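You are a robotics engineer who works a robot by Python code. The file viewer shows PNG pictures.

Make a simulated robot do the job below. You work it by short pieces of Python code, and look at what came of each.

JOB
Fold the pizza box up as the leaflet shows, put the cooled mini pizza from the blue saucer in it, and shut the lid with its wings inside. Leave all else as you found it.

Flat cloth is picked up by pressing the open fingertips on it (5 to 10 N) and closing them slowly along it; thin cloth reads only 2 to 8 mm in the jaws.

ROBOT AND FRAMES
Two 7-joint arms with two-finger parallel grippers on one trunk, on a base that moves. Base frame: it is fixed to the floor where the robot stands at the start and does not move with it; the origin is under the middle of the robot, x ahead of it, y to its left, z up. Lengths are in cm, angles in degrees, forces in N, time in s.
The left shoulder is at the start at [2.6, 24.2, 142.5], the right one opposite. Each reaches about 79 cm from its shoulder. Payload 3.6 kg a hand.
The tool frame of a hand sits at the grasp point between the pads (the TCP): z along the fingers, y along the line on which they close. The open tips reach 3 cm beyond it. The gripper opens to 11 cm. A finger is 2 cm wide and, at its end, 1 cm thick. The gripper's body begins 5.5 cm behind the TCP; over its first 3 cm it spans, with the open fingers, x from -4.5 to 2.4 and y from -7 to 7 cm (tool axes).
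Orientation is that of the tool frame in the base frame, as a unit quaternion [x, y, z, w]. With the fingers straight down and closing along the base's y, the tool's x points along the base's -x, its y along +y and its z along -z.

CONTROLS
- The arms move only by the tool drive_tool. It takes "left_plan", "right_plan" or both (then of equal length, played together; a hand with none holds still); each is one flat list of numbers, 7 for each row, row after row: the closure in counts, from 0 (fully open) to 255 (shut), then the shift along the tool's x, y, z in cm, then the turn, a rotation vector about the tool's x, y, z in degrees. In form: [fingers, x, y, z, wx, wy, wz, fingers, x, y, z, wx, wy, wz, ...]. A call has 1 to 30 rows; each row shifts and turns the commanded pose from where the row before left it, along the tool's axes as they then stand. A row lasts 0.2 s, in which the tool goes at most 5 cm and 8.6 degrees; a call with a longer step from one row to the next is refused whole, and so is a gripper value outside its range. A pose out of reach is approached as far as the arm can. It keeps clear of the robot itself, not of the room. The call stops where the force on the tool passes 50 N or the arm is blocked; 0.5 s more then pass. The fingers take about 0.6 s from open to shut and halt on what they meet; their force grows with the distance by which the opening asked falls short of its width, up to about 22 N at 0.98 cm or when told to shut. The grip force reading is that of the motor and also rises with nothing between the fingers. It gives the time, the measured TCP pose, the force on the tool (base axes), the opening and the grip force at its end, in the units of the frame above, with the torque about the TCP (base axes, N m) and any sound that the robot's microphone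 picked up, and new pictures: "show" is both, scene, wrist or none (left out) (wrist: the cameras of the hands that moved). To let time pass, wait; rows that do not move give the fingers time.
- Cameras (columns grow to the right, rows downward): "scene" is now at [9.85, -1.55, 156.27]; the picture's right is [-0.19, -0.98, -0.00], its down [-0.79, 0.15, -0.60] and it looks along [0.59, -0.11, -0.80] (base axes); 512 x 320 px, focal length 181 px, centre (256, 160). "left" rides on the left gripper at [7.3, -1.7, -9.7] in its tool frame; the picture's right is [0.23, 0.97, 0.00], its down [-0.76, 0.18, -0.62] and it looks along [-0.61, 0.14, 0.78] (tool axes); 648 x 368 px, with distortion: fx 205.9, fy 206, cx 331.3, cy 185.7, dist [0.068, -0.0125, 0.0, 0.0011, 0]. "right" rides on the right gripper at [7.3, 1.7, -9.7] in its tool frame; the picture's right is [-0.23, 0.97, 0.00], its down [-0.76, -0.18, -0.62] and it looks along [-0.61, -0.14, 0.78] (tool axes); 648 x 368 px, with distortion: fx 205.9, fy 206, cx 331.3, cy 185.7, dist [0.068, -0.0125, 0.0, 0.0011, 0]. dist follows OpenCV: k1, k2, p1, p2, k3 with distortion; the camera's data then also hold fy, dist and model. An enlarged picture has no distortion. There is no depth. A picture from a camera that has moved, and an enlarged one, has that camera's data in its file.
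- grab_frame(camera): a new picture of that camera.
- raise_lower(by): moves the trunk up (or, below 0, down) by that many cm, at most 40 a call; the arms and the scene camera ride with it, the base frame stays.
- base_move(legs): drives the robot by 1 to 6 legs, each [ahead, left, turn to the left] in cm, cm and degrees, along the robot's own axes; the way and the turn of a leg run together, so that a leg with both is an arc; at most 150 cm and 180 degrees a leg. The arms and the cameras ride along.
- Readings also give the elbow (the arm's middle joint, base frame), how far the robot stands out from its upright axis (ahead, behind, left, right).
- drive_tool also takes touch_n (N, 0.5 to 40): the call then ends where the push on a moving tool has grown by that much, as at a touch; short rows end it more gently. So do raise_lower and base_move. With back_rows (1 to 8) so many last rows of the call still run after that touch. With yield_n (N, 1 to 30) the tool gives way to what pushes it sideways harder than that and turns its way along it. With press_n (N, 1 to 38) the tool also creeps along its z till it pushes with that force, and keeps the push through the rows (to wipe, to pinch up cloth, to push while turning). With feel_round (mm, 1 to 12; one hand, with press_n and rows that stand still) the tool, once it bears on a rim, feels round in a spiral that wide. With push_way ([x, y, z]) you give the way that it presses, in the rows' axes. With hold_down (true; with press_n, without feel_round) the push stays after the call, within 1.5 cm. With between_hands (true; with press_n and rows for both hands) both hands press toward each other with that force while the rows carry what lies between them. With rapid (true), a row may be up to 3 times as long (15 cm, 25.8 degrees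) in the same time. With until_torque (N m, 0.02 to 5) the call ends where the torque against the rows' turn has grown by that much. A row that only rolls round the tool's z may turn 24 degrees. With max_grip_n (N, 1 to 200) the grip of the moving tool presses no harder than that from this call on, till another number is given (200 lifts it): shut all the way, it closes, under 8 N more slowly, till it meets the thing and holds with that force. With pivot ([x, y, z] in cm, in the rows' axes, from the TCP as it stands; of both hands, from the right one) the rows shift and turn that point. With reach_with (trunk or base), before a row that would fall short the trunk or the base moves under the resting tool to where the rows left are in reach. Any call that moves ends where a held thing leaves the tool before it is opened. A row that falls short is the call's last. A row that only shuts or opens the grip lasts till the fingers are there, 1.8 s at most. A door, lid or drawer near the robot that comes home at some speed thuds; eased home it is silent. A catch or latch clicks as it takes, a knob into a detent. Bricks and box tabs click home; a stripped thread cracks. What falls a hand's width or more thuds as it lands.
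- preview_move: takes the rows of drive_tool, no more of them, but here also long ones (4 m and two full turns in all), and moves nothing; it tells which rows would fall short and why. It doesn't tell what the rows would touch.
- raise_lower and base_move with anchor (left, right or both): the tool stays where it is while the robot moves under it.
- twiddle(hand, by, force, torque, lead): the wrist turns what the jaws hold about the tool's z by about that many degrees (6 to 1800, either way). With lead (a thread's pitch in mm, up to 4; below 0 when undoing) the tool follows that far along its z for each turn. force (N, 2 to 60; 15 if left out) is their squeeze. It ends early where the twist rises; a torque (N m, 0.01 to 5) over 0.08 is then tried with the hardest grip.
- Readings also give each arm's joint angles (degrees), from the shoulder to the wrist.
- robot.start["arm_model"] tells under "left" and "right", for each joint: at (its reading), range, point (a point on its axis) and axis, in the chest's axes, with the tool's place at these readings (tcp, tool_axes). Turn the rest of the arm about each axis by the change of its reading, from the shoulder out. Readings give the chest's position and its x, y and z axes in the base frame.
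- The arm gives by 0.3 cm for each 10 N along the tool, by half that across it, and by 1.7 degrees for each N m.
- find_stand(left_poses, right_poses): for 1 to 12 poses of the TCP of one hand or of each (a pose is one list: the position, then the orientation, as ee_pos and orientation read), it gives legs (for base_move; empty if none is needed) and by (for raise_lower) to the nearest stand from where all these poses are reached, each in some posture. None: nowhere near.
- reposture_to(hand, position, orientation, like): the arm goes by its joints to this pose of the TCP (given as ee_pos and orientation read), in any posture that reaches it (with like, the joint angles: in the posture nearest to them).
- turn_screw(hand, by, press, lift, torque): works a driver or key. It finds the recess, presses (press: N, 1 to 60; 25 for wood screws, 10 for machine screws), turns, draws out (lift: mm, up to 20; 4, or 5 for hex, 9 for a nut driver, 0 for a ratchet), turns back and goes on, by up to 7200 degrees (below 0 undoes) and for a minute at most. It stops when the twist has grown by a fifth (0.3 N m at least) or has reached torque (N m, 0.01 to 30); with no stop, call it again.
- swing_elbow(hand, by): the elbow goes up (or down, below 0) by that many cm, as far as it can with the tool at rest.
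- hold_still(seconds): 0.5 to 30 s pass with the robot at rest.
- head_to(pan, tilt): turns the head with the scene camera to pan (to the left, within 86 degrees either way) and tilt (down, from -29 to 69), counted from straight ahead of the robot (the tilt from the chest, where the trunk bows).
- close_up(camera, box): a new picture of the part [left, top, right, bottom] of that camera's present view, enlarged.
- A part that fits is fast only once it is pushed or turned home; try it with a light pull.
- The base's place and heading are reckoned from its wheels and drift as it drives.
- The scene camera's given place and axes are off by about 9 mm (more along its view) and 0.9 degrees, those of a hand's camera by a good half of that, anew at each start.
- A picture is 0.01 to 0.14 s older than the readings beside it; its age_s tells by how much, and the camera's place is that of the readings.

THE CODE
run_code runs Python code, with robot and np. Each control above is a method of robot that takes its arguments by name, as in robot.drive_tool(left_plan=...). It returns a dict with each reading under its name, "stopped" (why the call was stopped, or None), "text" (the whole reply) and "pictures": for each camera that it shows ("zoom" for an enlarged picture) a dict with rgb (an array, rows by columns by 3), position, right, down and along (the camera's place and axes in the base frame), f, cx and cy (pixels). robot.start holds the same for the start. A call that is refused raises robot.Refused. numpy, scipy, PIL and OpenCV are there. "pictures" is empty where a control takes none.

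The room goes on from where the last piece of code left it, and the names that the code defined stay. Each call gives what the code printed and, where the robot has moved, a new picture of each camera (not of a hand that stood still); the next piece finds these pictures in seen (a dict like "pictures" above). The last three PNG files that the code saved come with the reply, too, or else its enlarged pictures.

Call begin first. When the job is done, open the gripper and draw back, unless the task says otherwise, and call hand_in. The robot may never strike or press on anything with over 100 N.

Request:
begin()

```text
The code runs in /workdir/runs/start0.
time_s: 0.0
left_ee_pos: [34.25, 5.81, 98.14]
left_orientation: [0.0, 1.0, 0.0, 0.0]
left_wrist_force: [-0.9, -0.3, -0.4]
left_moment: [0.02, -0.01, -0.01]
left_width: 10.99
left_finger_force: 0.0
left_joint angles: [9.3, -4.7, -29.6, 96.1, 49.7, -133.9, 79.6]
left_elbow: [9.52, 20.0, 112.2]
right_ee_pos: [41.75, -38.77, 102.17]
right_orientation: [-0.001, 1.0, -0.001, 0.0]
right_wrist_force: [-0.2, -1.3, 0.7]
right_moment: [0.01, -0.01, 0.01]
right_width: 10.99
right_finger_force: 0.2
right_joint angles: [38.6, 57.0, -55.7, 89.3, 91.8, -93.1, 54.5]
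right_elbow: [15.9, -48.93, 128.6]
trunk travel left (down, up): [-53.9, 22.4]
robot x, y, heading: [0.33, -0.14, 0.0]
stands out: [47.5, 27.0, 29.9, 56.4]
chest position: [0.71, 0.02, 142.5]
chest axes: [[0.9998, 0.0, -0.0175], [0.0, 1.0, 0.0002], [0.0175, -0.0002, 0.9998]]
head pan, tilt: [-10.8, 53.3]
at 0 s; pictures: scene, right, left
```

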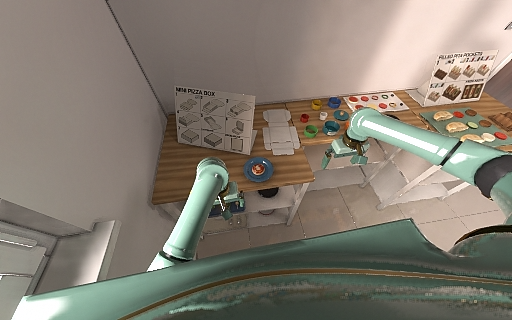

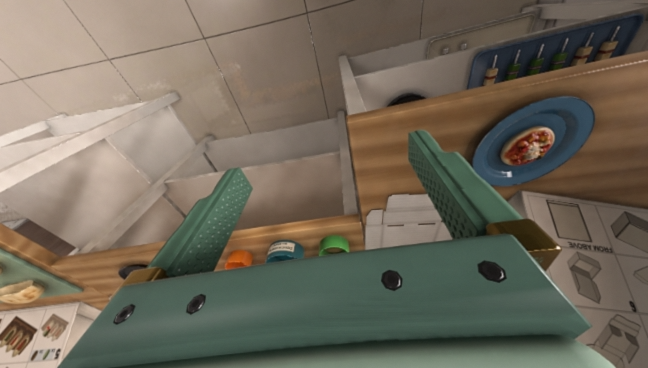

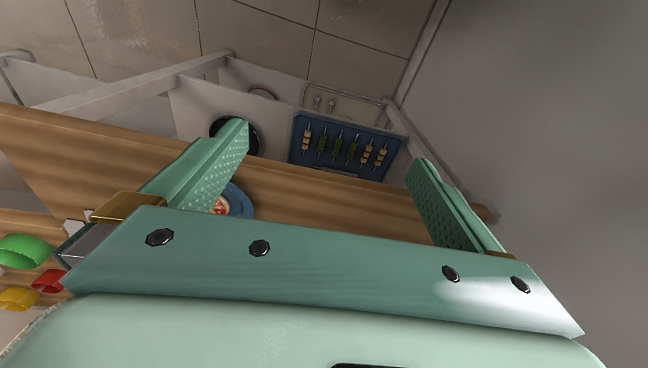

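```python
from PIL import Image
def sv(p,name):
    Image.fromarray(p['rgb']).save(name)
r=robot.close_up(camera='scene',box=[168,80,262,160]); sv(r['pictures']['zoom'],'a.png')
print(r['text'])
r=robot.close_up(camera='scene',box=[235,95,335,190]); sv(r['pictures']['zoom'],'b.png')
print({k:v for k,v in r['pictures']['zoom'].items() if k!='rgb'})
print(robot.start.keys())
print(robot.start['arm_model'])
```

```text
4.00 times; it has an f, cx and cy of its own
{'position': array([  9.85,  -1.55, 156.27]), 'right': array([-1.868e-01, -9.824e-01, -1.000e-04]), 'down': array([-0.7882,  0.1499, -0.5969]), 'along': array([ 0.5864, -0.1114, -0.8024]), 'f': 608.2, 'cx': 158.3, 'cy': 218.9, 'age_s': 0.111}
dict_keys(['stopped', 'text', 'time_s', 'left_ee_pos', 'left_orientation', 'left_wrist_force', 'left_moment', 'left_width', 'left_finger_force', 'left_joint angles', 'left_elbow', 'right_ee_pos', 'right_orientation', 'right_wrist_force', 'right_moment', 'right_width', 'right_finger_force', 'right_joint angles', 'right_elbow', 'trunk travel left (down, up)', 'robot x, y, heading', 'stands out', 'chest position', 'chest axes', 'head pan, tilt', 'pictures', 'arm_model'])
{'left': {'at': [9.28, -4.72, -29.64, 96.11, 49.65, -133.93, 79.64], 'range': [[-66.0, 170.0], [-23.0, 147.0], [-147.0, 147.0], [2.0, 144.0], [-164.0, 164.0], [-164.0, 164.0], [-172.0, 172.0]], 'point': [[1.95, 17.39, 0.02], [1.95, 24.2, 0.02], [3.46, 23.42, -9.18], [9.46, 20.18, -30.14], [17.83, 15.36, -30.31], [34.07, 5.93, -24.74], [34.17, 5.93, -30.24]], 'axis': [[0.0, -1.0, 0.0002], [0.9869, 0.0, 0.1616], [-0.161, 0.0825, 0.9835], [-0.4997, -0.8662, -0.0091], [-0.8291, 0.4813, -0.2844], [-0.8603, -0.156, 0.4853], [-0.0173, -0.0001, 0.9999]], 'slides': [False, False, False, False, False, False, False], 'tcp':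 [34.4, 5.93, -43.74], 'tool_axes': [[-0.9999, -0.0003, -0.0173], [-0.0003, 1.0, 0.0001], [0.0173, 0.0001, -0.9999]]}, 'right': {'at': [38.64, 57.05, -55.75, 89.34, 91.79, -93.09, 54.53], 'range': [[-66.0, 170.0], [-23.0, 147.0], [-147.0, 147.0], [2.0, 144.0], [-164.0, 164.0], [-164.0, 164.0], [-172.0, 172.0]], 'point': [[1.95, -17.34, 0.03], [1.95, -24.14, 0.03], [5.14, -32.0, -3.94], [15.1, -49.02, -13.77], [24.14, -47.42, -16.8], [41.31, -38.81, -20.62], [41.41, -38.82, -26.12]], 'axis': [[0.0, -1.0, 0.0002], [-0.7808, -0.0001, -0.6247], [0.3398, -0.8392, -0.4246], [0.3504, -0.306, 0.8852], [0.8766, 0.4399, -0.1949], [0.7144, -0.5024, -0.487], [0.0176, -0.0013, -0.9998]], 'slides': [False, False, False, False, False, False, False], 'tcp': [41.65, -38.83, -39.61], 'tool_axes': [[-0.9998, -0.001, -0.0176], [-0.001, 1.0, -0.0013], [0.0176, -0.0013, -0.9998]]}}
at 0 s; pictures: a.png, b.png
```

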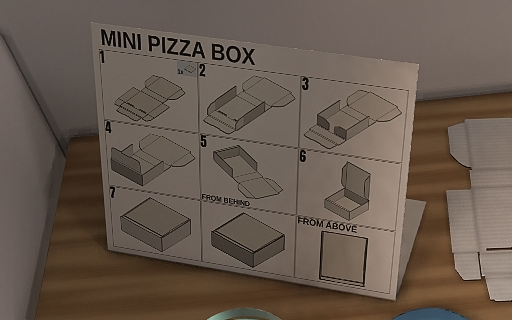

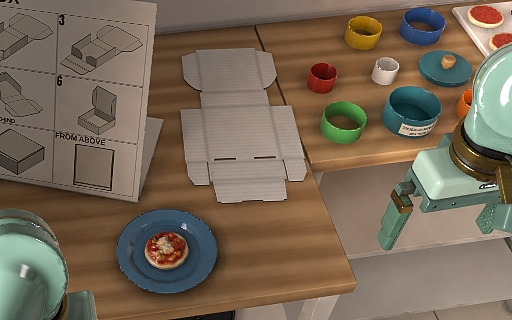

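```python
def zoom(cam,box,name,scale=2):
    r=robot.close_up(camera=cam,box=box); p=r['pictures']['zoom']
    im=Image.fromarray(p['rgb']); 
    if scale!=1: im=im.resize((im.width*scale,im.height*scale),Image.LANCZOS)
    im.save(name); return p
p=zoom('scene',[174,92,226,126],'a.png')
p=zoom('scene',[174,116,226,150],'b.png')
p=zoom('scene',[208,94,262,156],'c.png')
```

```text
at 0 s; pictures: a.png, b.png, c.png
```

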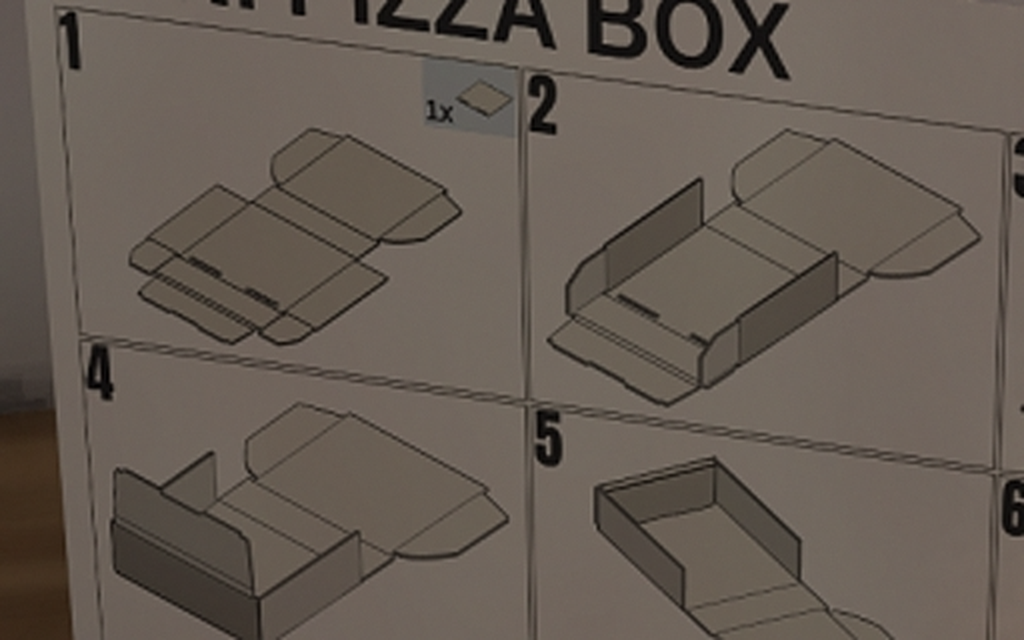

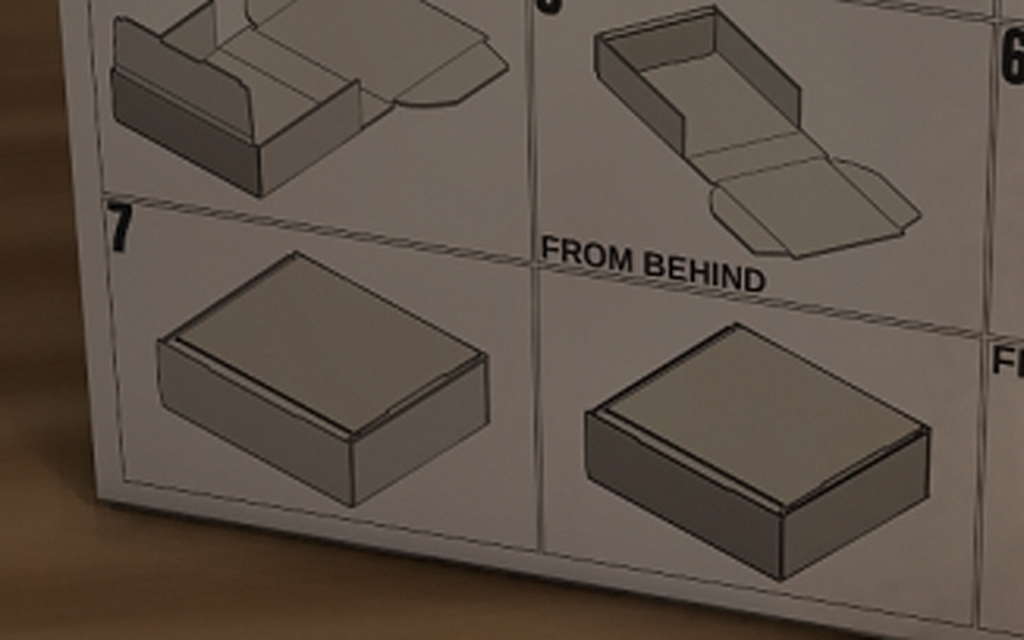

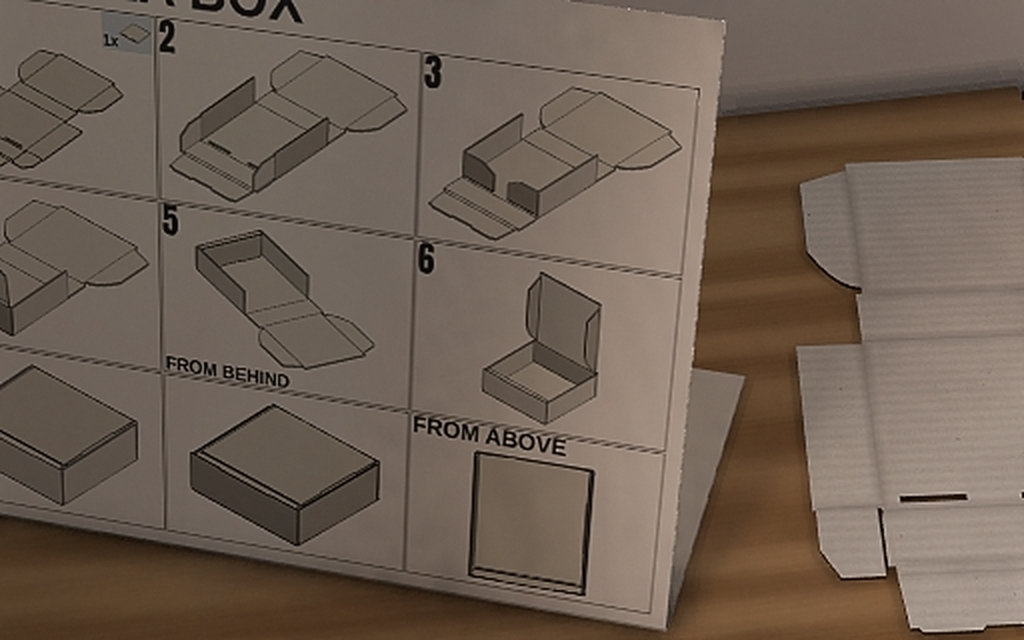

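```python
import cv2
from scipy.spatial.transform import Rotation as Rot
def ray(p,u,v):
    if 'dist' in p and p['dist'] is not None and np.any(np.array(p['dist'])!=0):
        K=np.array([[p['f'],0,p['cx']],[0,p.get('fy',p['f']),p['cy']],[0,0,1.]])
        x,y=cv2.undistortPoints(np.array([[[u,v]]],float),K,np.array(p['dist'],float))[0,0]
    else:
        x,y=(u-p['cx'])/p['f'],(v-p['cy'])/p['f']
    d=np.array(p['along'])+x*np.array(p['right'])+y*np.array(p['down'])
    return np.array(p['position'],float),d/np.linalg.norm(d)
def onz(p,u,v,z):
    o,d=ray(p,u,v); return o+d*(z-o[2])/d[2]
def proj(p,P):
    P=np.atleast_2d(np.array(P,float))-np.array(p['position'])
    X=np.stack([P@p['right'],P@p['down'],P@p['along']],1)
    if 'dist' in p and p['dist'] is not None:
        K=np.array([[p['f'],0,p['cx']],[0,p.get('fy',p['f']),p['cy']],[0,0,1.]])
        return cv2.projectPoints(X,np.zeros(3),np.zeros(3),K,np.array(p['dist'],float))[0][:,0]
    return np.stack([p['cx']+p['f']*X[:,0]/X[:,2],p['cy']+p['f']*X[:,1]/X[:,2]],1)
def tri(obs):
    A=np.zeros((3,3));b=np.zeros(3)
    rs=[ray(*o) for o in obs]
    for o,d in rs:
        M=np.eye(3)-np.outer(d,d);A+=M;b+=M@o
    P=np.linalg.solve(A,b)
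    return P,[round(float(np.linalg.norm(np.cross(P-o,d))),2) for o,d in rs]
np.set_printoptions(precision=2,suppress=True)
S=robot.start['pictures']
for c in S: print(c,{k:v for k,v in S[c].items() if k!='rgb'})
print(tri([(S['scene'],258,170),(S['right'],528,146)]))
print(tri([(S['scene'],314,180),(S['right'],347,115)]))
r=robot.head_to(pan=-15,tilt=69); sv(r['pictures']['scene'],'a.png')
r=robot.head_to(pan=-70,tilt=55); sv(r['pictures']['scene'],'b.png')
r=robot.head_to(pan=60,tilt=55); sv(r['pictures']['scene'],'c.png')
r=robot.head_to(pan=-15,tilt=50)
```

```text
scene {'position': array([  9.85,  -1.55, 156.27]), 'right': array([-0.19, -0.98, -0.  ]), 'down': array([-0.79,  0.15, -0.6 ]), 'along': array([ 0.59, -0.11, -0.8 ]), 'f': 180.6, 'cx': 256.0, 'cy': 160.0, 'age_s': 0.111}
right {'position': array([ 34.28, -37.15, 111.85]), 'right': array([0.23, 0.97, 0.  ]), 'down': array([ 0.76, -0.18,  0.62]), 'along': array([ 0.61, -0.14, -0.78]), 'f': 205.9, 'cx': 331.3, 'cy': 185.7, 'fy': 206.0, 'dist': array([ 0.07, -0.01,  0.  ,  0.  ,  0.  ]), 'model': 'radial', 'age_s': 0.109}
left {'position': array([ 26.97,   4.09, 107.7 ]), 'right': array([-0.23,  0.97,  0.  ]), 'down': array([0.76, 0.18, 0.62]), 'along': array([ 0.61,  0.14, -0.78]), 'f': 205.9, 'cx': 331.3, 'cy': 185.7, 'fy': 206.0, 'dist': array([ 0.07, -0.01,  0.  ,  0.  ,  0.  ]), 'model': 'radial', 'age_s': 0.096}
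(array([ 57.01, -11.54,  82.47]), [0.51, 0.51])
(array([ 46.6 , -37.09,  81.3 ]), [1.08, 1.08])
at 7 s; pictures: scene, a.png, b.png, c.png
```

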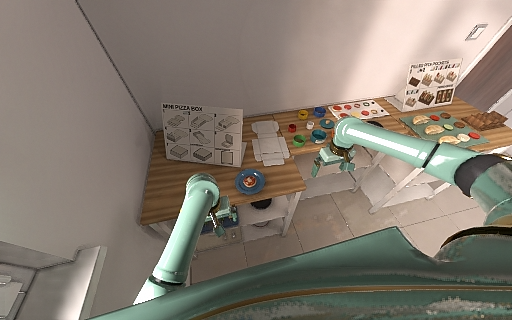

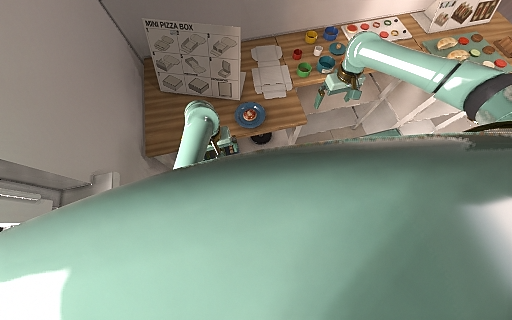

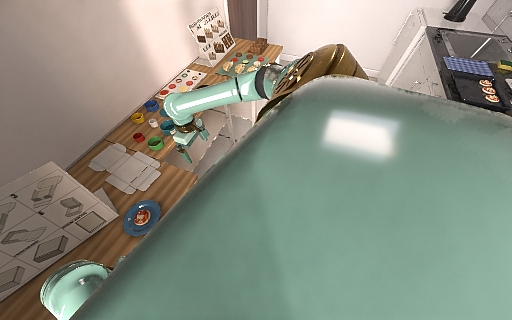

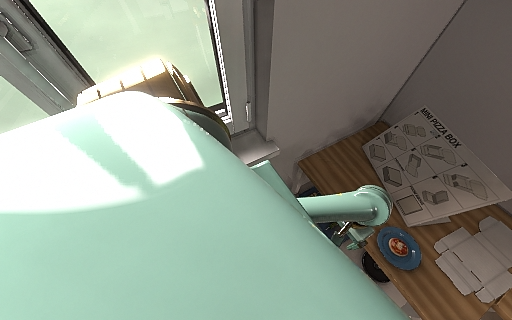

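```python
p=robot.close_up(camera='scene',box=[225,105,325,200])['pictures']['zoom']
Image.fromarray(p['rgb']).resize((1024,640),Image.LANCZOS).save('a.png')
print({k:v for k,v in p.items() if k!='rgb'}, p['rgb'].shape)
pz0=p
ps=seen['scene']
for n,(u,v) in dict(tabFL=(140,223),tabFR=(305,190),tabBL=(155,132),t2=(296,168),leafL=(167,160),leafR=(240,170),leafB=(246,143),plate=(250,182)).items():
    print(n,onz(ps,u,v,80.5))
```

```text
{'position': array([ 10.08,  -2.24, 156.76]), 'right': array([-0.26, -0.97, -0.  ]), 'down': array([-0.74,  0.2 , -0.64]), 'along': array([ 0.62, -0.17, -0.77]), 'f': 608.2, 'cx': 192.0, 'cy': 185.3, 'age_s': 0.097} (320, 512, 3)
tabFL [50.94 38.01 80.5 ]
tabFR [ 47.49 -36.87  80.5 ]
tabBL [111.03  36.93  80.5 ]
t2 [ 61.08 -37.99  80.5 ]
leafL [84.74 28.51 80.5 ]
leafR [67.52 -8.96 80.5 ]
leafB [ 86.38 -16.57  80.5 ]
plate [ 58.87 -12.26  80.5 ]
at 7 s; pictures: a.png
```

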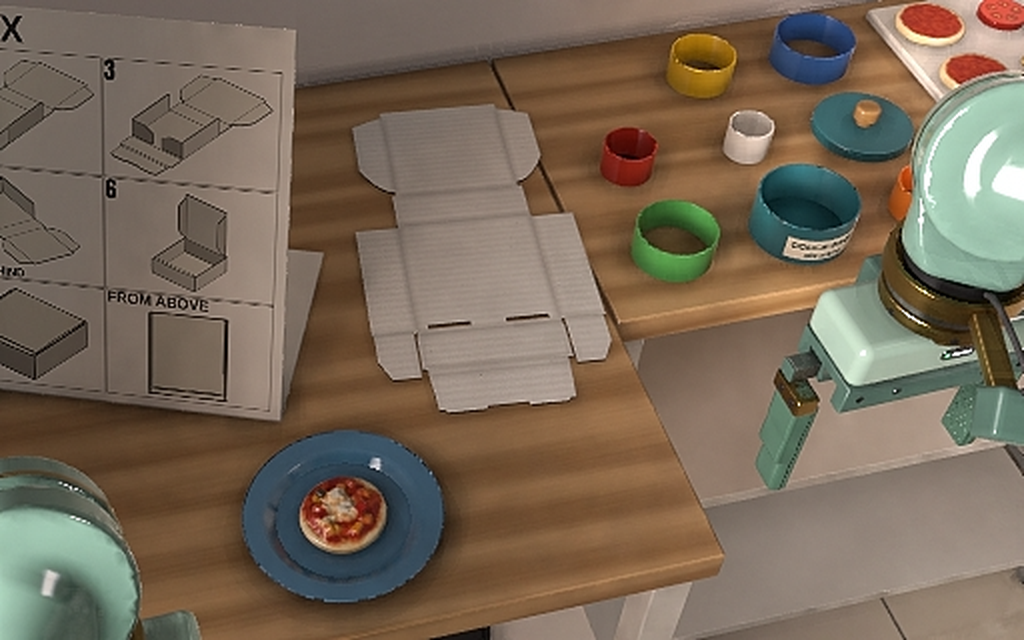

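```python
pts=dict(lidBL=(383,110),lidBR=(496,104),wingL=(352,128),wingR=(541,152),hingeL=(394,194),hingeR=(521,183),baseBL=(399,227),baseBR=(531,215),sideBL=(356,232),sideBR=(573,212),sideFL=(371,335),sideFR=(606,316),baseFL=(418,332),baseFR=(562,318),earL=(392,380),earR=(604,359),frontL=(441,411),frontR=(576,398),slotL1=(428,326),slotL2=(471,323),slotR1=(506,319),slotR2=(550,315),
 green=(676,255),red=(629,168),teal=(805,230),leafFR=(280,420),leafBR=(322,253),plateL=(244,516),plateR=(444,516),pizL=(300,515),pizR=(388,515),tFR=(723,555),t2F=(620,324),tB=(492,62))
for n,(u,v) in pts.items(): print(n,onz(pz0,u/2,v/2,80.5))
print('leaf top', [ onz(pz0,297/2,30/2,z) for z in (100,105,110)])
```

```text
lidBL [104.83 -27.64  80.5 ]
lidBR [102.81 -38.84  80.5 ]
wingL [102.9  -23.96  80.5 ]
wingR [ 94.64 -40.68  80.5 ]
hingeL [ 92.51 -25.39  80.5 ]
hingeR [ 90.89 -37.34  80.5 ]
baseBL [ 88.09 -24.65  80.5 ]
baseBR [ 86.48 -36.77  80.5 ]
sideBL [ 88.47 -20.71  80.5 ]
sideBR [ 85.86 -40.64  80.5 ]
sideFL [ 76.03 -18.86  80.5 ]
sideFR [ 72.92 -38.72  80.5 ]
baseFL [ 75.33 -22.76  80.5 ]
baseFR [ 73.68 -35.02  80.5 ]
earL [ 70.84 -19.27  80.5 ]
earR [ 68.46 -36.76  80.5 ]
frontL [ 66.73 -22.19  80.5 ]
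frontR [ 65.18 -33.05  80.5 ]
slotL1 [ 75.76 -23.77  80.5 ]
slotL2 [ 75.14 -27.38  80.5 ]
slotR1 [ 74.81 -30.39  80.5 ]
slotR2 [ 74.27 -34.16  80.5 ]
green [ 78.2  -47.49  80.5 ]
red [ 90.25 -47.98  80.5 ]
teal [ 78.13 -60.1   80.5 ]
leafFR [69.18 -9.62 80.5 ]
leafBR [ 86.63 -17.12  80.5 ]
plateL [61.03 -5.16 80.5 ]
plateR [ 57.16 -19.53  80.5 ]
pizL [60.04 -9.2  80.5 ]
pizR [ 58.33 -15.53  80.5 ]
tFR [ 48.68 -38.12  80.5 ]
t2F [ 71.76 -39.52  80.5 ]
tB [109.57 -40.66  80.5 ]
leaf top [array([ 92.2 , -17.16, 100.  ]), array([ 84.97, -15.85, 105.  ]), array([ 77.73, -14.53, 110.  ])]
at 7 s; pictures: none, as the robot has not moved
```

```python
ST={}
def upd(r):
    for k,v in r.items():
        if k not in('pictures','text','arm_model'): ST[k]=v
    return r
upd(robot.start)
GR={'left':0,'right':0}
def pose(h): return np.array(ST[h+'_ee_pos'],float),Rot.from_quat(ST[h+'_orientation'])
RD=Rot.from_quat([0,1,0,0])
def ori(yaw=0,pitch=0,roll=0):
    # yaw about base z; pitch>0: fingers lean to point ahead ; roll>0: fingers point to the left (all before yaw)
    return Rot.from_euler('z',yaw,degrees=True)*Rot.from_euler('x',roll,degrees=True)*Rot.from_euler('y',-pitch,degrees=True)*RD
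def mkrows(p0,R0,wps,g,step=4.0,astep=7.5):
    rows=[]
    for wp in wps:
        p1,R1=np.array(wp[0],float),(wp[1] if wp[1] is not None else R0)
        gg=wp[2] if len(wp)>2 and wp[2] is not None else g
        rv=(R0.inv()*R1).as_rotvec()
        n=max(1,int(np.ceil(max(np.linalg.norm(p1-p0)/step,np.degrees(np.linalg.norm(rv))/astep)-1e-9)))
        if len(wp)>3: n=max(n,wp[3])
        for i in range(n):
            Rc=R0*Rot.from_rotvec(rv*i/n)
            rows.append([gg]+list(Rc.inv().apply((p1-p0)/n))+list(np.degrees(rv/n)))
        p0,R0,g=p1,R1,gg
    return rows
def flat(rows): return [float(x) for r in rows for x in r]
def rep(r,hs=('left','right')):
    s=f"t={r.get('time_s')} stop={r.get('stopped')}"
    for h in hs:
        if h+'_ee_pos' in r: s+=f" | {h[0].upper()} {np.array(r[h+'_ee_pos'])} F{np.array(r[h+'_wrist_force'])} w{r[h+'_width']} gf{r[h+'_finger_force']}"
    print(s)
    for l in r['text'].split('\n'):
        if not any(l.startswith(k) for k in ('time_s','left_','right_','trunk travel','robot x','stands out','chest ','head pan')) and l.strip(): print('   >',l)
print(ori(0,30,0).apply([0,0,1]),ori(0,0,30).apply([0,0,1]))
q=lambda R:[float(x) for x in R.as_quat()]
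L=[[80,-22,84]+q(ori(-8,20,-20)),[70,-25,84]+q(ori(-8,0,0)),[95,-28,86]+q(ori(-8,20,0)),[59,-12,85]+q(ori(0,0,0))]
Rr=[[80,-40,84]+q(ori(-8,20,20)),[70,-30,84]+q(ori(-8,0,0)),[100,-35,86]+q(ori(-8,20,0))]
r=robot.find_stand(left_poses=L,right_poses=Rr); print(r['text'])
```

```text
[ 0.5   0.   -0.87] [ 0.    0.5  -0.87]
legs: [[45.0, -67.5, 0.0], [0.0, 0.0, 30.0]]
by: -40.0
at 7 s; pictures: scene
```

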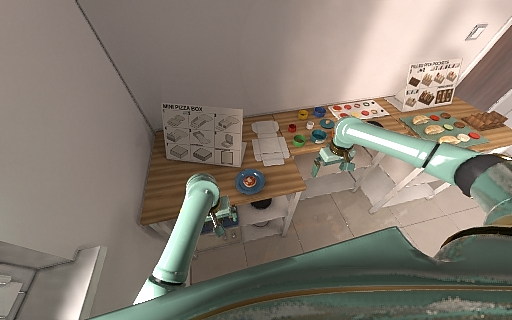

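```python
def body(r):
    for k in ('trunk travel left (down, up)','robot x, y, heading','stands out','chest position','chest axes','left_elbow','right_elbow','left_joint angles','right_joint angles'): print('  ',k,r.get(k))
for i in range(2):
    r=upd(robot.raise_lower(by=-12,anchor='both')); rep(r); body(r)
```

```text
t=7.7 stop=None | L [34.25  5.8  98.14] F[-0.7 -0.1  0.6] w10.99 gf0.1 | R [ 41.75 -38.77 102.17] F[-0.6 -0.5 -0.7] w10.99 gf0.1
   > left hand out of reach, approached as far as the arm can: row 1
   trunk travel left (down, up) [-53.8, 22.5]
   robot x, y, heading [0.33, -0.14, 0.0]
   stands out [47.5, 27.0, 29.9, 56.4]
   chest position [0.71, 0.02, 142.5]
   chest axes [[0.9998, 0.0, -0.0175], [0.0, 1.0, 0.0002], [0.0175, -0.0002, 0.9998]]
   left_elbow [9.52, 20.0, 112.2]
   right_elbow [15.9, -48.93, 128.6]
   left_joint angles [9.3, -4.7, -29.6, 96.1, 49.7, -133.9, 79.6]
   right_joint angles [38.6, 57.0, -55.7, 89.3, 91.8, -93.1, 54.5]
t=8.2 stop=None | L [34.25  5.8  98.14] F[-0.3  0.6  0. ] w10.99 gf0.1 | R [ 41.75 -38.77 102.17] F[-0.5  0.   0.4] w10.99 gf0.1
   > left hand out of reach, approached as far as the arm can: row 1
   trunk travel left (down, up) [-53.8, 22.5]
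   robot x, y, heading [0.33, -0.14, 0.0]
   stands out [47.5, 27.0, 29.9, 56.4]
   chest position [0.71, 0.02, 142.5]
   chest axes [[0.9998, 0.0, -0.0175], [0.0, 1.0, 0.0002], [0.0175, -0.0002, 0.9998]]
   left_elbow [9.52, 20.0, 112.2]
   right_elbow [15.9, -48.93, 128.6]
   left_joint angles [9.3, -4.7, -29.6, 96.1, 49.7, -133.9, 79.6]
   right_joint angles [38.6, 57.0, -55.7, 89.3, 91.8, -93.1, 54.5]
at 8 s; pictures: scene
```

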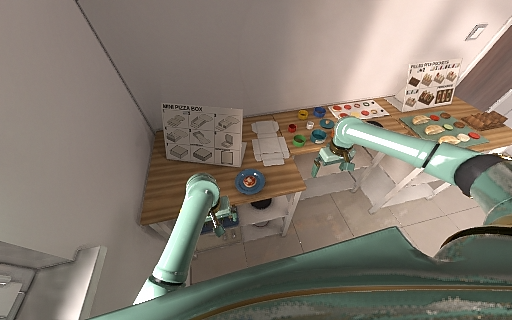

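```python
def drive(lw=None,rw=None,step=4.0,astep=7.5,hold=0,quiet=False,**kw):
    plans={}
    for h,w in (('left',lw),('right',rw)):
        if w is not None:
            p,R=pose(h); plans[h]=mkrows(p,R,w,GR[h],step,astep)
    n=max(len(v) for v in plans.values())
    for h,v in plans.items():
        g=v[-1][0]
        v+= [[g,0,0,0,0,0,0]]*(n-len(v)+hold); GR[h]=g
    n+=hold
    for i in range(0,n,30):
        r=upd(robot.drive_tool(**{h+'_plan':flat(v[i:i+30]) for h,v in plans.items()},**kw))
        if r['stopped']: break
    if not quiet: rep(r,list(plans))
    return r
r=upd(robot.base_move(legs=[[0,-22,0]])); rep(r); body(r)
r=drive([([40,-2,112],ori(0,25,0))],[([42,-46,112],ori(0,25,0))]); body(r)
```

```text
t=10.5 stop=None | L [ 34.31 -16.14  98.07] F[-0.1  0.6  0.2] w10.99 gf0.0 | R [ 41.79 -60.99 102.17] F[-0.4  0.6 -0.1] w10.99 gf0.0
   trunk travel left (down, up) [-53.9, 22.4]
   robot x, y, heading [0.03, -21.98, 0.3]
   stands out [47.6, 27.0, 30.0, 56.3]
   chest position [0.64, -22.04, 142.55]
   chest axes [[0.9998, 0.0038, -0.0175], [-0.0038, 1.0, -0.0006], [0.0175, 0.0007, 0.9998]]
   left_elbow [9.45, -2.18, 111.9]
   right_elbow [15.58, -71.17, 128.21]
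   left_joint angles [9.4, -4.7, -29.7, 95.9, 49.6, -133.8, 79.6]
   right_joint angles [38.7, 57.0, -55.7, 89.3, 91.8, -93.1, 54.5]
t=12.2 stop=None | L [ 39.9   -2.1  112.07] F[ 0.  -0.3  0.4] w10.99 gf0.0 | R [ 42.26 -45.67 111.65] F[ 0.6 -0.4 -0.2] w10.99 gf0.1
   > left joints allow a turn about the tool's z of: [270.0, -40.0]
   > right joints allow a turn about the tool's z of: [120.0, -270.0]
   trunk travel left (down, up) [-53.9, 22.4]
   robot x, y, heading [0.03, -21.95, 0.3]
   stands out [44.4, 27.0, 34.5, 54.5]
   chest position [0.64, -22.16, 142.66]
   chest axes [[0.9998, 0.0038, -0.0174], [-0.0038, 1.0, 0.0003], [0.0174, -0.0002, 0.9998]]
   left_elbow [9.59, 6.24, 112.3]
   right_elbow [17.33, -69.74, 127.45]
   left_joint angles [9.6, 9.5, -14.3, 126.0, 57.4, -137.6, 70.1]
   right_joint angles [40.8, 51.9, -57.6, 121.9, 69.9, -100.2, 90.9]
at 12 s; pictures: scene, right, left
```

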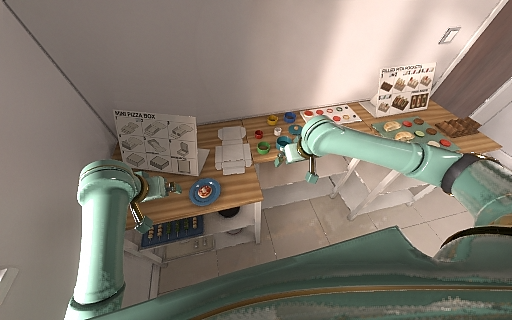

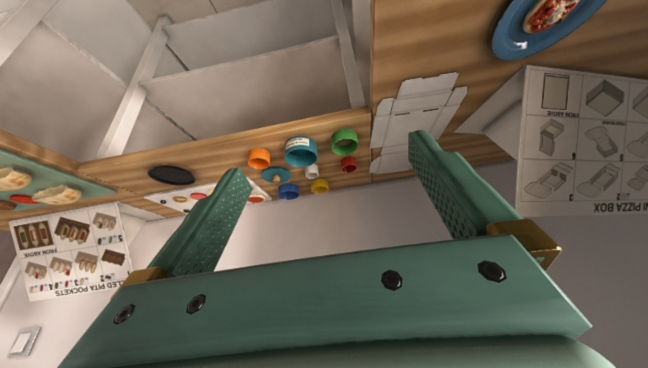

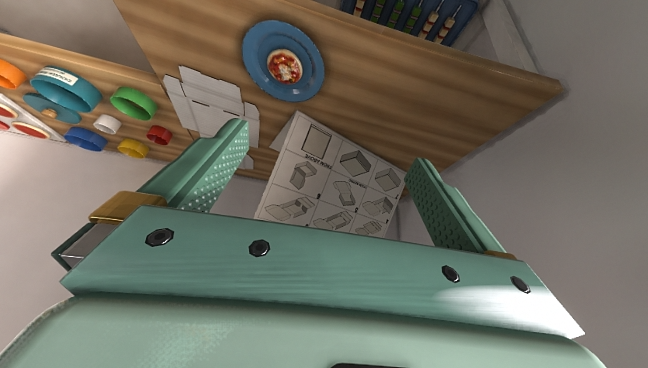

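```python
r=upd(robot.raise_lower(by=-12)); rep(r); body(r)
r=drive([([40,0,104],ori(0,25,0))],[([40,-46,104],ori(0,25,0))]);
r=upd(robot.raise_lower(by=-10,anchor='both')); rep(r); body(r)
```

```text
t=14.2 stop=None | L [ 39.98  -2.07 100.25] F[ 0.3 -0.2 -0.7] w10.99 gf0.0 | R [ 41.85 -45.93 100.16] F[ 1.2 -0.1  0.5] w10.99 gf0.0
   trunk travel left (down, up) [-41.9, 34.4]
   robot x, y, heading [0.03, -21.95, 0.3]
   stands out [44.0, 27.0, 34.0, 55.1]
   chest position [2.13, -22.25, 130.55]
   chest axes [[0.9981, 0.0038, -0.0621], [-0.0038, 1.0, 0.0], [0.0621, 0.0002, 0.9981]]
   left_elbow [10.4, 6.04, 99.89]
   right_elbow [17.95, -69.95, 115.07]
   left_joint angles [9.9, 8.7, -13.9, 129.4, 58.3, -140.5, 71.5]
   right_joint angles [40.1, 53.4, -55.1, 126.3, 70.3, -103.1, 93.0]
t=15.5 stop=None | L [ 40.02   0.12 103.51] F[ 0.3 -0.4  0. ] w10.99 gf0.0 | R [ 40.22 -45.89 103.72] F[0.3 0.  0.4] w10.99 gf0.1
   > left joints allow a turn about the tool's z of: [270.0, -30.0]
   > right joints allow a turn about the tool's z of: [70.0, -270.0]
t=16.5 stop=None | L [ 40.07   0.1  103.55] F[-1.1  0.1  0.2] w10.99 gf0.0 | R [ 40.18 -45.88 103.72] F[ 0.5 -0.5  0. ] w10.99 gf0.1
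   > left hand out of reach, approached as far as the arm can: row 1
   trunk travel left (down, up) [-41.3, 35.0]
   robot x, y, heading [0.03, -21.94, 0.3]
   stands out [42.3, 27.0, 29.5, 56.0]
   chest position [2.22, -22.2, 130.23]
   chest axes [[0.9979, 0.0038, -0.0647], [-0.0038, 1.0, -0.0001], [0.0647, 0.0003, 0.9979]]
   left_elbow [12.24, 1.82, 99.6]
   right_elbow [18.24, -70.85, 116.48]
   left_joint angles [13.2, 0.1, -4.7, 133.2, 71.3, -162.3, 76.3]
   right_joint angles [44.0, 56.3, -53.7, 133.6, 78.8, -110.6, 99.8]
at 16 s; pictures: scene, right, left
```

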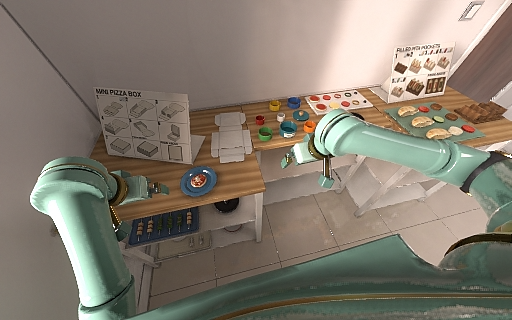

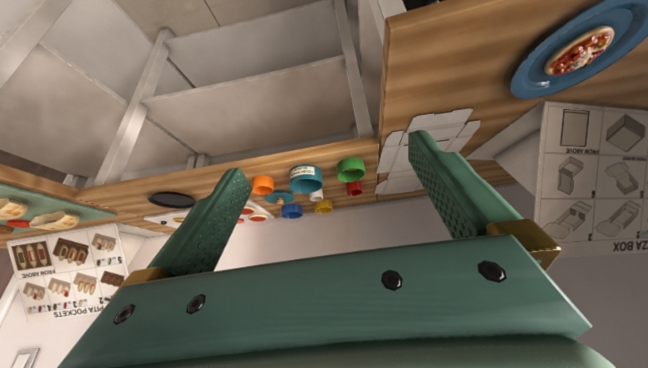

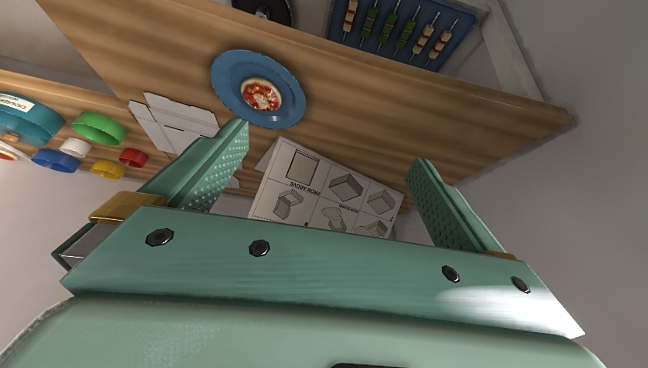

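```python
r=upd(robot.swing_elbow(hand='left',by=15)); rep(r); body(r)
r=drive(None,[([36,-50,100],ori(0,-5,0))]); body(r)
r=drive(None,[([34,-50,96],ori(0,-25,0))]); body(r)
```

```text
t=18.3 stop=None | L [ 40.01   0.17 103.51] F[-0.7  0.2 -1. ] w10.99 gf0.1 | R [ 40.21 -45.89 103.68] F[-0.8  0.  -0.6] w10.99 gf0.0
   trunk travel left (down, up) [-41.3, 35.0]
   robot x, y, heading [0.03, -21.95, 0.3]
   stands out [42.3, 27.0, 54.7, 56.0]
   chest position [2.41, -22.21, 130.15]
   chest axes [[0.9979, 0.0039, -0.0653], [-0.0039, 1.0, 0.0], [0.0653, 0.0002, 0.9979]]
   left_elbow [18.8, 25.51, 115.05]
   right_elbow [18.17, -71.06, 116.42]
   left_joint angles [43.2, 52.0, -53.0, 133.4, 79.8, -115.8, 102.4]
   right_joint angles [44.1, 56.3, -53.7, 133.7, 79.0, -110.7, 99.9]
t=19.8 stop=None | R [ 35.92 -50.08  99.98] F[ 0.4 -0.5 -0.4] w10.99 gf0.0
   > right joints allow a turn about the tool's z of: [80.0, -290.0]
   trunk travel left (down, up) [-41.3, 35.0]
   robot x, y, heading [0.03, -21.95, 0.3]
   stands out [43.1, 27.0, 54.7, 57.1]
   chest position [2.43, -22.22, 130.15]
   chest axes [[0.9978, 0.0038, -0.0655], [-0.0038, 1.0, 0.0001], [0.0655, 0.0002, 0.9979]]
   left_elbow [18.8, 25.51, 115.05]
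   right_elbow [18.64, -72.0, 118.5]
   left_joint angles [43.1, 52.0, -52.8, 133.4, 79.9, -115.7, 102.2]
   right_joint angles [49.8, 59.3, -58.8, 119.8, 112.5, -118.6, 94.7]
t=21.0 stop=None | R [ 33.88 -50.03  96.21] F[0.3 0.6 0. ] w10.99 gf0.1
   > right joints allow a turn about the tool's z of: [90.0, -290.0]
   trunk travel left (down, up) [-41.3, 35.0]
   robot x, y, heading [0.03, -21.95, 0.3]
   stands out [47.0, 27.0, 54.7, 54.9]
   chest position [2.4, -22.21, 130.15]
   chest axes [[0.9979, 0.0038, -0.0652], [-0.0038, 1.0, 0.0], [0.0652, 0.0002, 0.9979]]
   left_elbow [18.8, 25.51, 115.05]
   right_elbow [21.08, -69.92, 117.32]
   left_joint angles [43.1, 52.0, -52.8, 133.4, 79.9, -115.7, 102.2]
   right_joint angles [53.3, 53.2, -68.0, 105.1, 128.5, -127.0, 94.9]
at 21 s; pictures: scene, right
```

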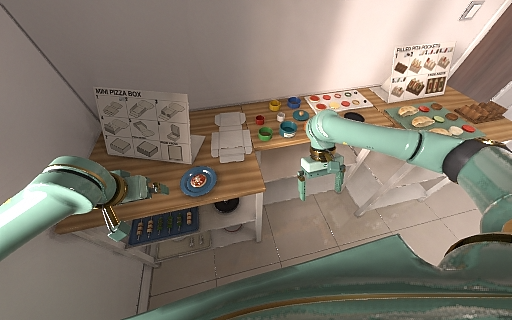

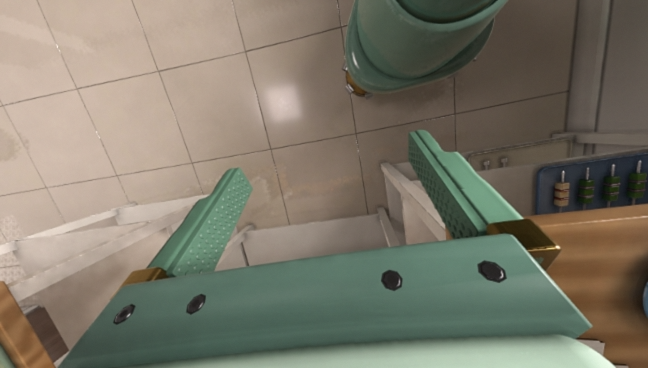

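```python
p=seen['right']
for z in (0,10,20,30,50,60):
    print(z,[onz(p,u,v,z) for u,v in ((355,97),(390,93),(440,77),(480,55),(400,62))])
print('leg',onz(p,385,165,0),onz(p,400,165,10))
r=drive(None,[([34,-50,96],ori(0,-45,0))]); body(r)
```

```text
0 [array([ 15.25, -44.21,   0.  ]), array([ 17.39, -28.11,   0.  ]), array([16.24, -6.39,  0.  ]), array([11.97,  9.44,  0.  ]), array([  5.93, -22.31,   0.  ])]
10 [array([ 16.74, -44.58,  10.  ]), array([ 18.68, -29.98,  10.  ]), array([ 17.63, -10.26,  10.  ]), array([13.76,  4.1 , 10.  ]), array([  8.28, -24.71,  10.  ])]
20 [array([ 18.22, -44.96,  20.  ]), array([ 19.97, -31.84,  20.  ]), array([ 19.03, -14.14,  20.  ]), array([15.55, -1.24, 20.  ]), array([ 10.63, -27.11,  20.  ])]
30 [array([ 19.71, -45.33,  30.  ]), array([ 21.26, -33.71,  30.  ]), array([ 20.42, -18.01,  30.  ]), array([17.34, -6.58, 30.  ]), array([ 12.98, -29.52,  30.  ])]
50 [array([ 22.69, -46.08,  50.  ]), array([ 23.84, -37.43,  50.  ]), array([ 23.22, -25.76,  50.  ]), array([ 20.93, -17.26,  50.  ]), array([ 17.68, -34.32,  50.  ])]
60 [array([ 24.17, -46.45,  60.  ]), array([ 25.13, -39.3 ,  60.  ]), array([ 24.61, -29.64,  60.  ]), array([ 22.72, -22.6 ,  60.  ]), array([ 20.03, -36.72,  60.  ])]
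leg [ 50.44 -35.07   0.  ] [ 50.01 -29.71  10.  ]
t=22.1 stop=None | R [ 34.1  -49.91  95.91] F[-1.  -0.1  0.3] w10.99 gf0.1
   > right joints allow a turn about the tool's z of: [110.0, -290.0]
   trunk travel left (down, up) [-41.3, 35.0]
   robot x, y, heading [0.03, -21.95, 0.3]
   stands out [52.3, 27.0, 54.7, 51.4]
   chest position [2.45, -22.21, 130.15]
   chest axes [[0.9978, 0.0037, -0.0657], [-0.0037, 1.0, 0.0], [0.0657, 0.0003, 0.9978]]
   left_elbow [18.8, 25.51, 115.05]
   right_elbow [25.09, -66.59, 117.48]
   left_joint angles [43.1, 52.0, -52.8, 133.4, 79.9, -115.7, 102.2]
   right_joint angles [62.7, 45.4, -81.4, 86.1, 152.7, -139.4, 96.5]
at 22 s; pictures: scene, right
```

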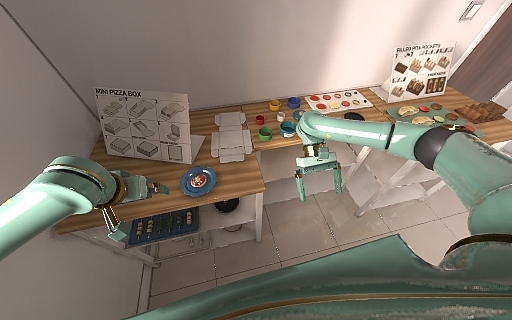

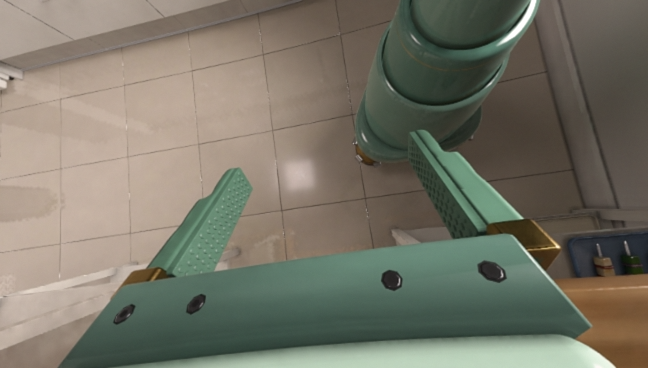

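```python
r=drive([([35,-3,102],ori(0,0,0))],[([37,-42,102],ori(0,0,0))]); body(r)
r=upd(robot.base_move(legs=[[21,-8,0]])); rep(r); body(r)
r=upd(robot.head_to(pan=0,tilt=48))
```

```text
t=24.2 stop=None | L [ 34.98  -2.96 102.12] F[0.1 0.3 0.2] w10.99 gf0.0 | R [ 36.99 -41.88 101.92] F[0.7 0.2 0.4] w10.99 gf0.1
   > left joints allow a turn about the tool's z of: [300.0, -60.0]
   > right joints allow a turn about the tool's z of: [60.0, -300.0]
   trunk travel left (down, up) [-41.3, 35.0]
   robot x, y, heading [0.03, -21.95, 0.3]
   stands out [42.5, 27.0, 52.3, 52.5]
   chest position [2.43, -22.21, 130.14]
   chest axes [[0.9978, 0.0038, -0.0656], [-0.0038, 1.0, 0.0], [0.0656, 0.0002, 0.9978]]
   left_elbow [23.02, 23.12, 116.05]
   right_elbow [24.35, -67.24, 117.98]
   left_joint angles [54.7, 46.8, -63.4, 126.6, 112.1, -127.6, 116.5]
   right_joint angles [59.5, 47.6, -67.7, 122.4, 111.0, -122.2, 111.2]
t=27.1 stop=None | L [ 56.48 -10.64 102.12] F[ 0.1 -0.1  0. ] w10.99 gf0.0 | R [ 58.67 -49.62 102.04] F[-0.2 -0.1  0.3] w10.99 gf0.0
   trunk travel left (down, up) [-41.4, 35.0]
   robot x, y, heading [21.56, -30.23, 0.4]
   stands out [42.6, 32.6, 52.3, 52.5]
   chest position [23.8, -30.0, 130.07]
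   chest axes [[0.9978, 0.0073, -0.0657], [-0.0073, 1.0, 0.0003], [0.0657, 0.0002, 0.9978]]
   left_elbow [44.72, 15.15, 116.22]
   right_elbow [45.93, -75.24, 118.11]
   left_joint angles [54.7, 46.7, -63.4, 126.6, 112.1, -127.6, 116.5]
   right_joint angles [59.6, 47.7, -67.7, 122.4, 111.0, -122.2, 111.2]
at 28 s; pictures: scene, right, left
```

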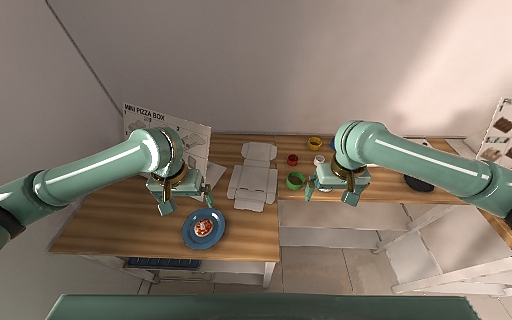

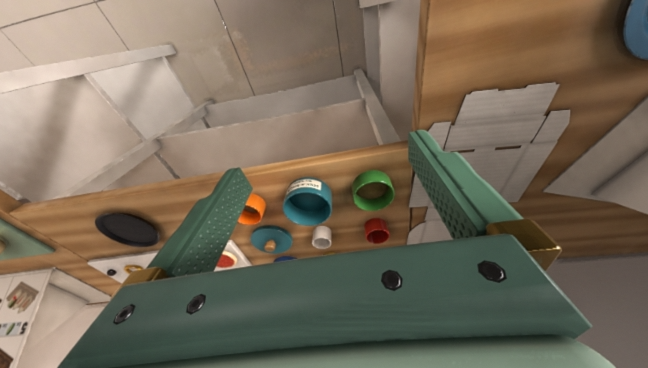

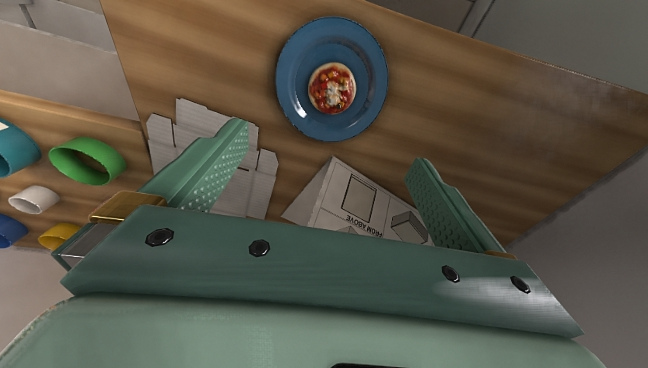

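```python
r=drive([([54,-2,102],ori(0,0,0))],[([60,-32,98],ori(0,10,0)),([60,-32,88],ori(0,20,0))])
def zoom(cam,box,name,scale=2,rot=False):
    r=robot.close_up(camera=cam,box=[int(b) for b in box]); p=r['pictures']['zoom']
    im=Image.fromarray(p['rgb']); 
    if scale!=1: im=im.resize((int(im.width*scale),int(im.height*scale)),Image.LANCZOS)
    if rot: im=im.rotate(180)
    im.save(name); return p
pA=zoom('scene',[200,132,310,215],'a.png')
```

```text
t=30.3 stop=None | L [ 54.11  -2.18 102.02] F[ 0.4 -0.7 -0.2] w10.99 gf0.0 | R [ 60.08 -31.81  88.21] F[-0.3 -0.3  0.7] w10.99 gf0.1
   > left joints allow a turn about the tool's z of: [290.0, -70.0]
   > right joints allow a turn about the tool's z of: [90.0, -320.0]
at 30 s; pictures: scene, right, left, a.png
```

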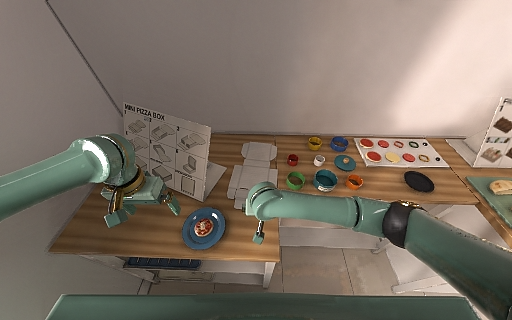

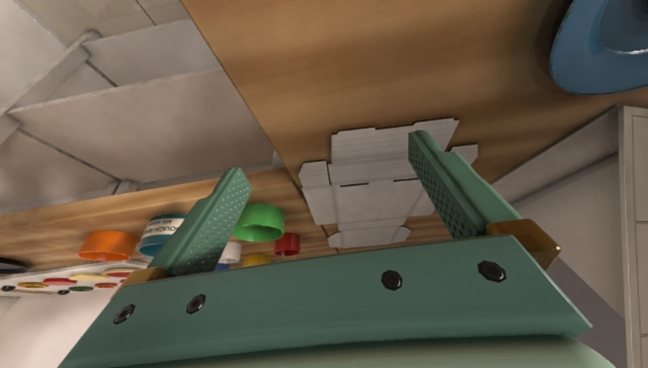

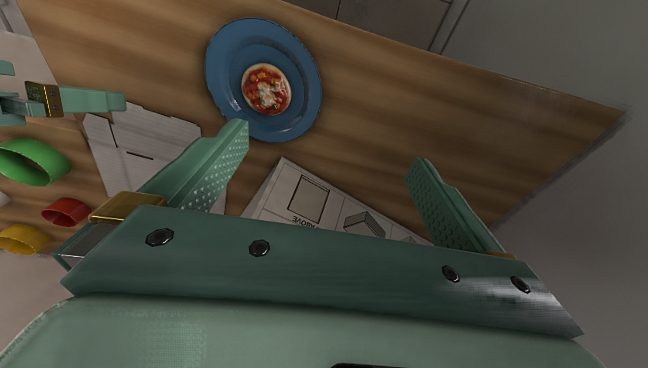

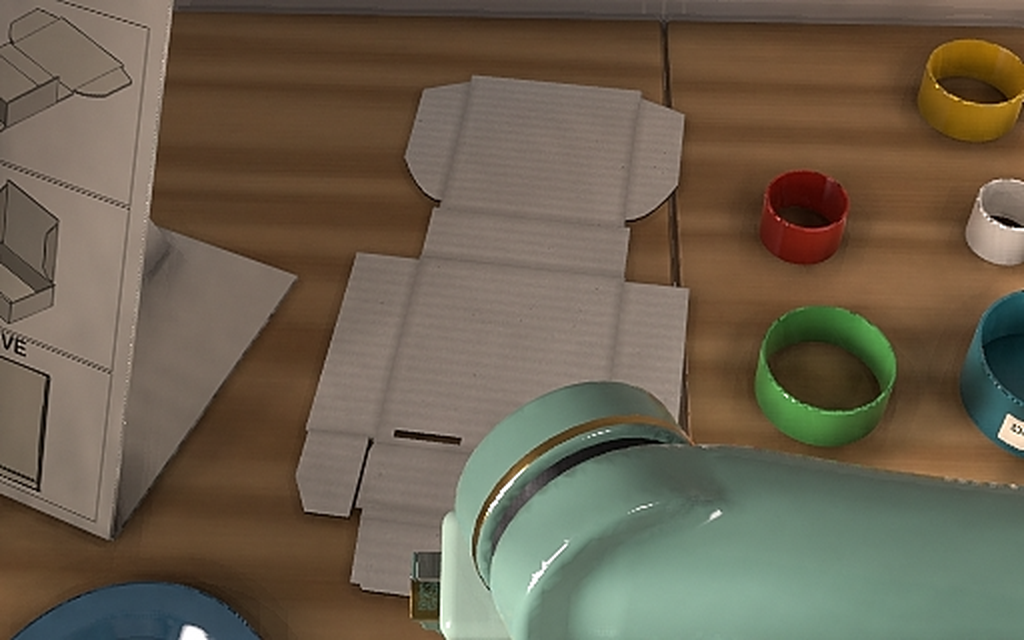

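```python
pB=zoom('right',[285,105,495,260],'a.png',rot=True)
pC=zoom('right',[290,115,400,200],'b.png',rot=True)
print(pB['rgb'].shape)
```

```text
(372, 648, 3)
at 30 s; pictures: a.png, b.png
```

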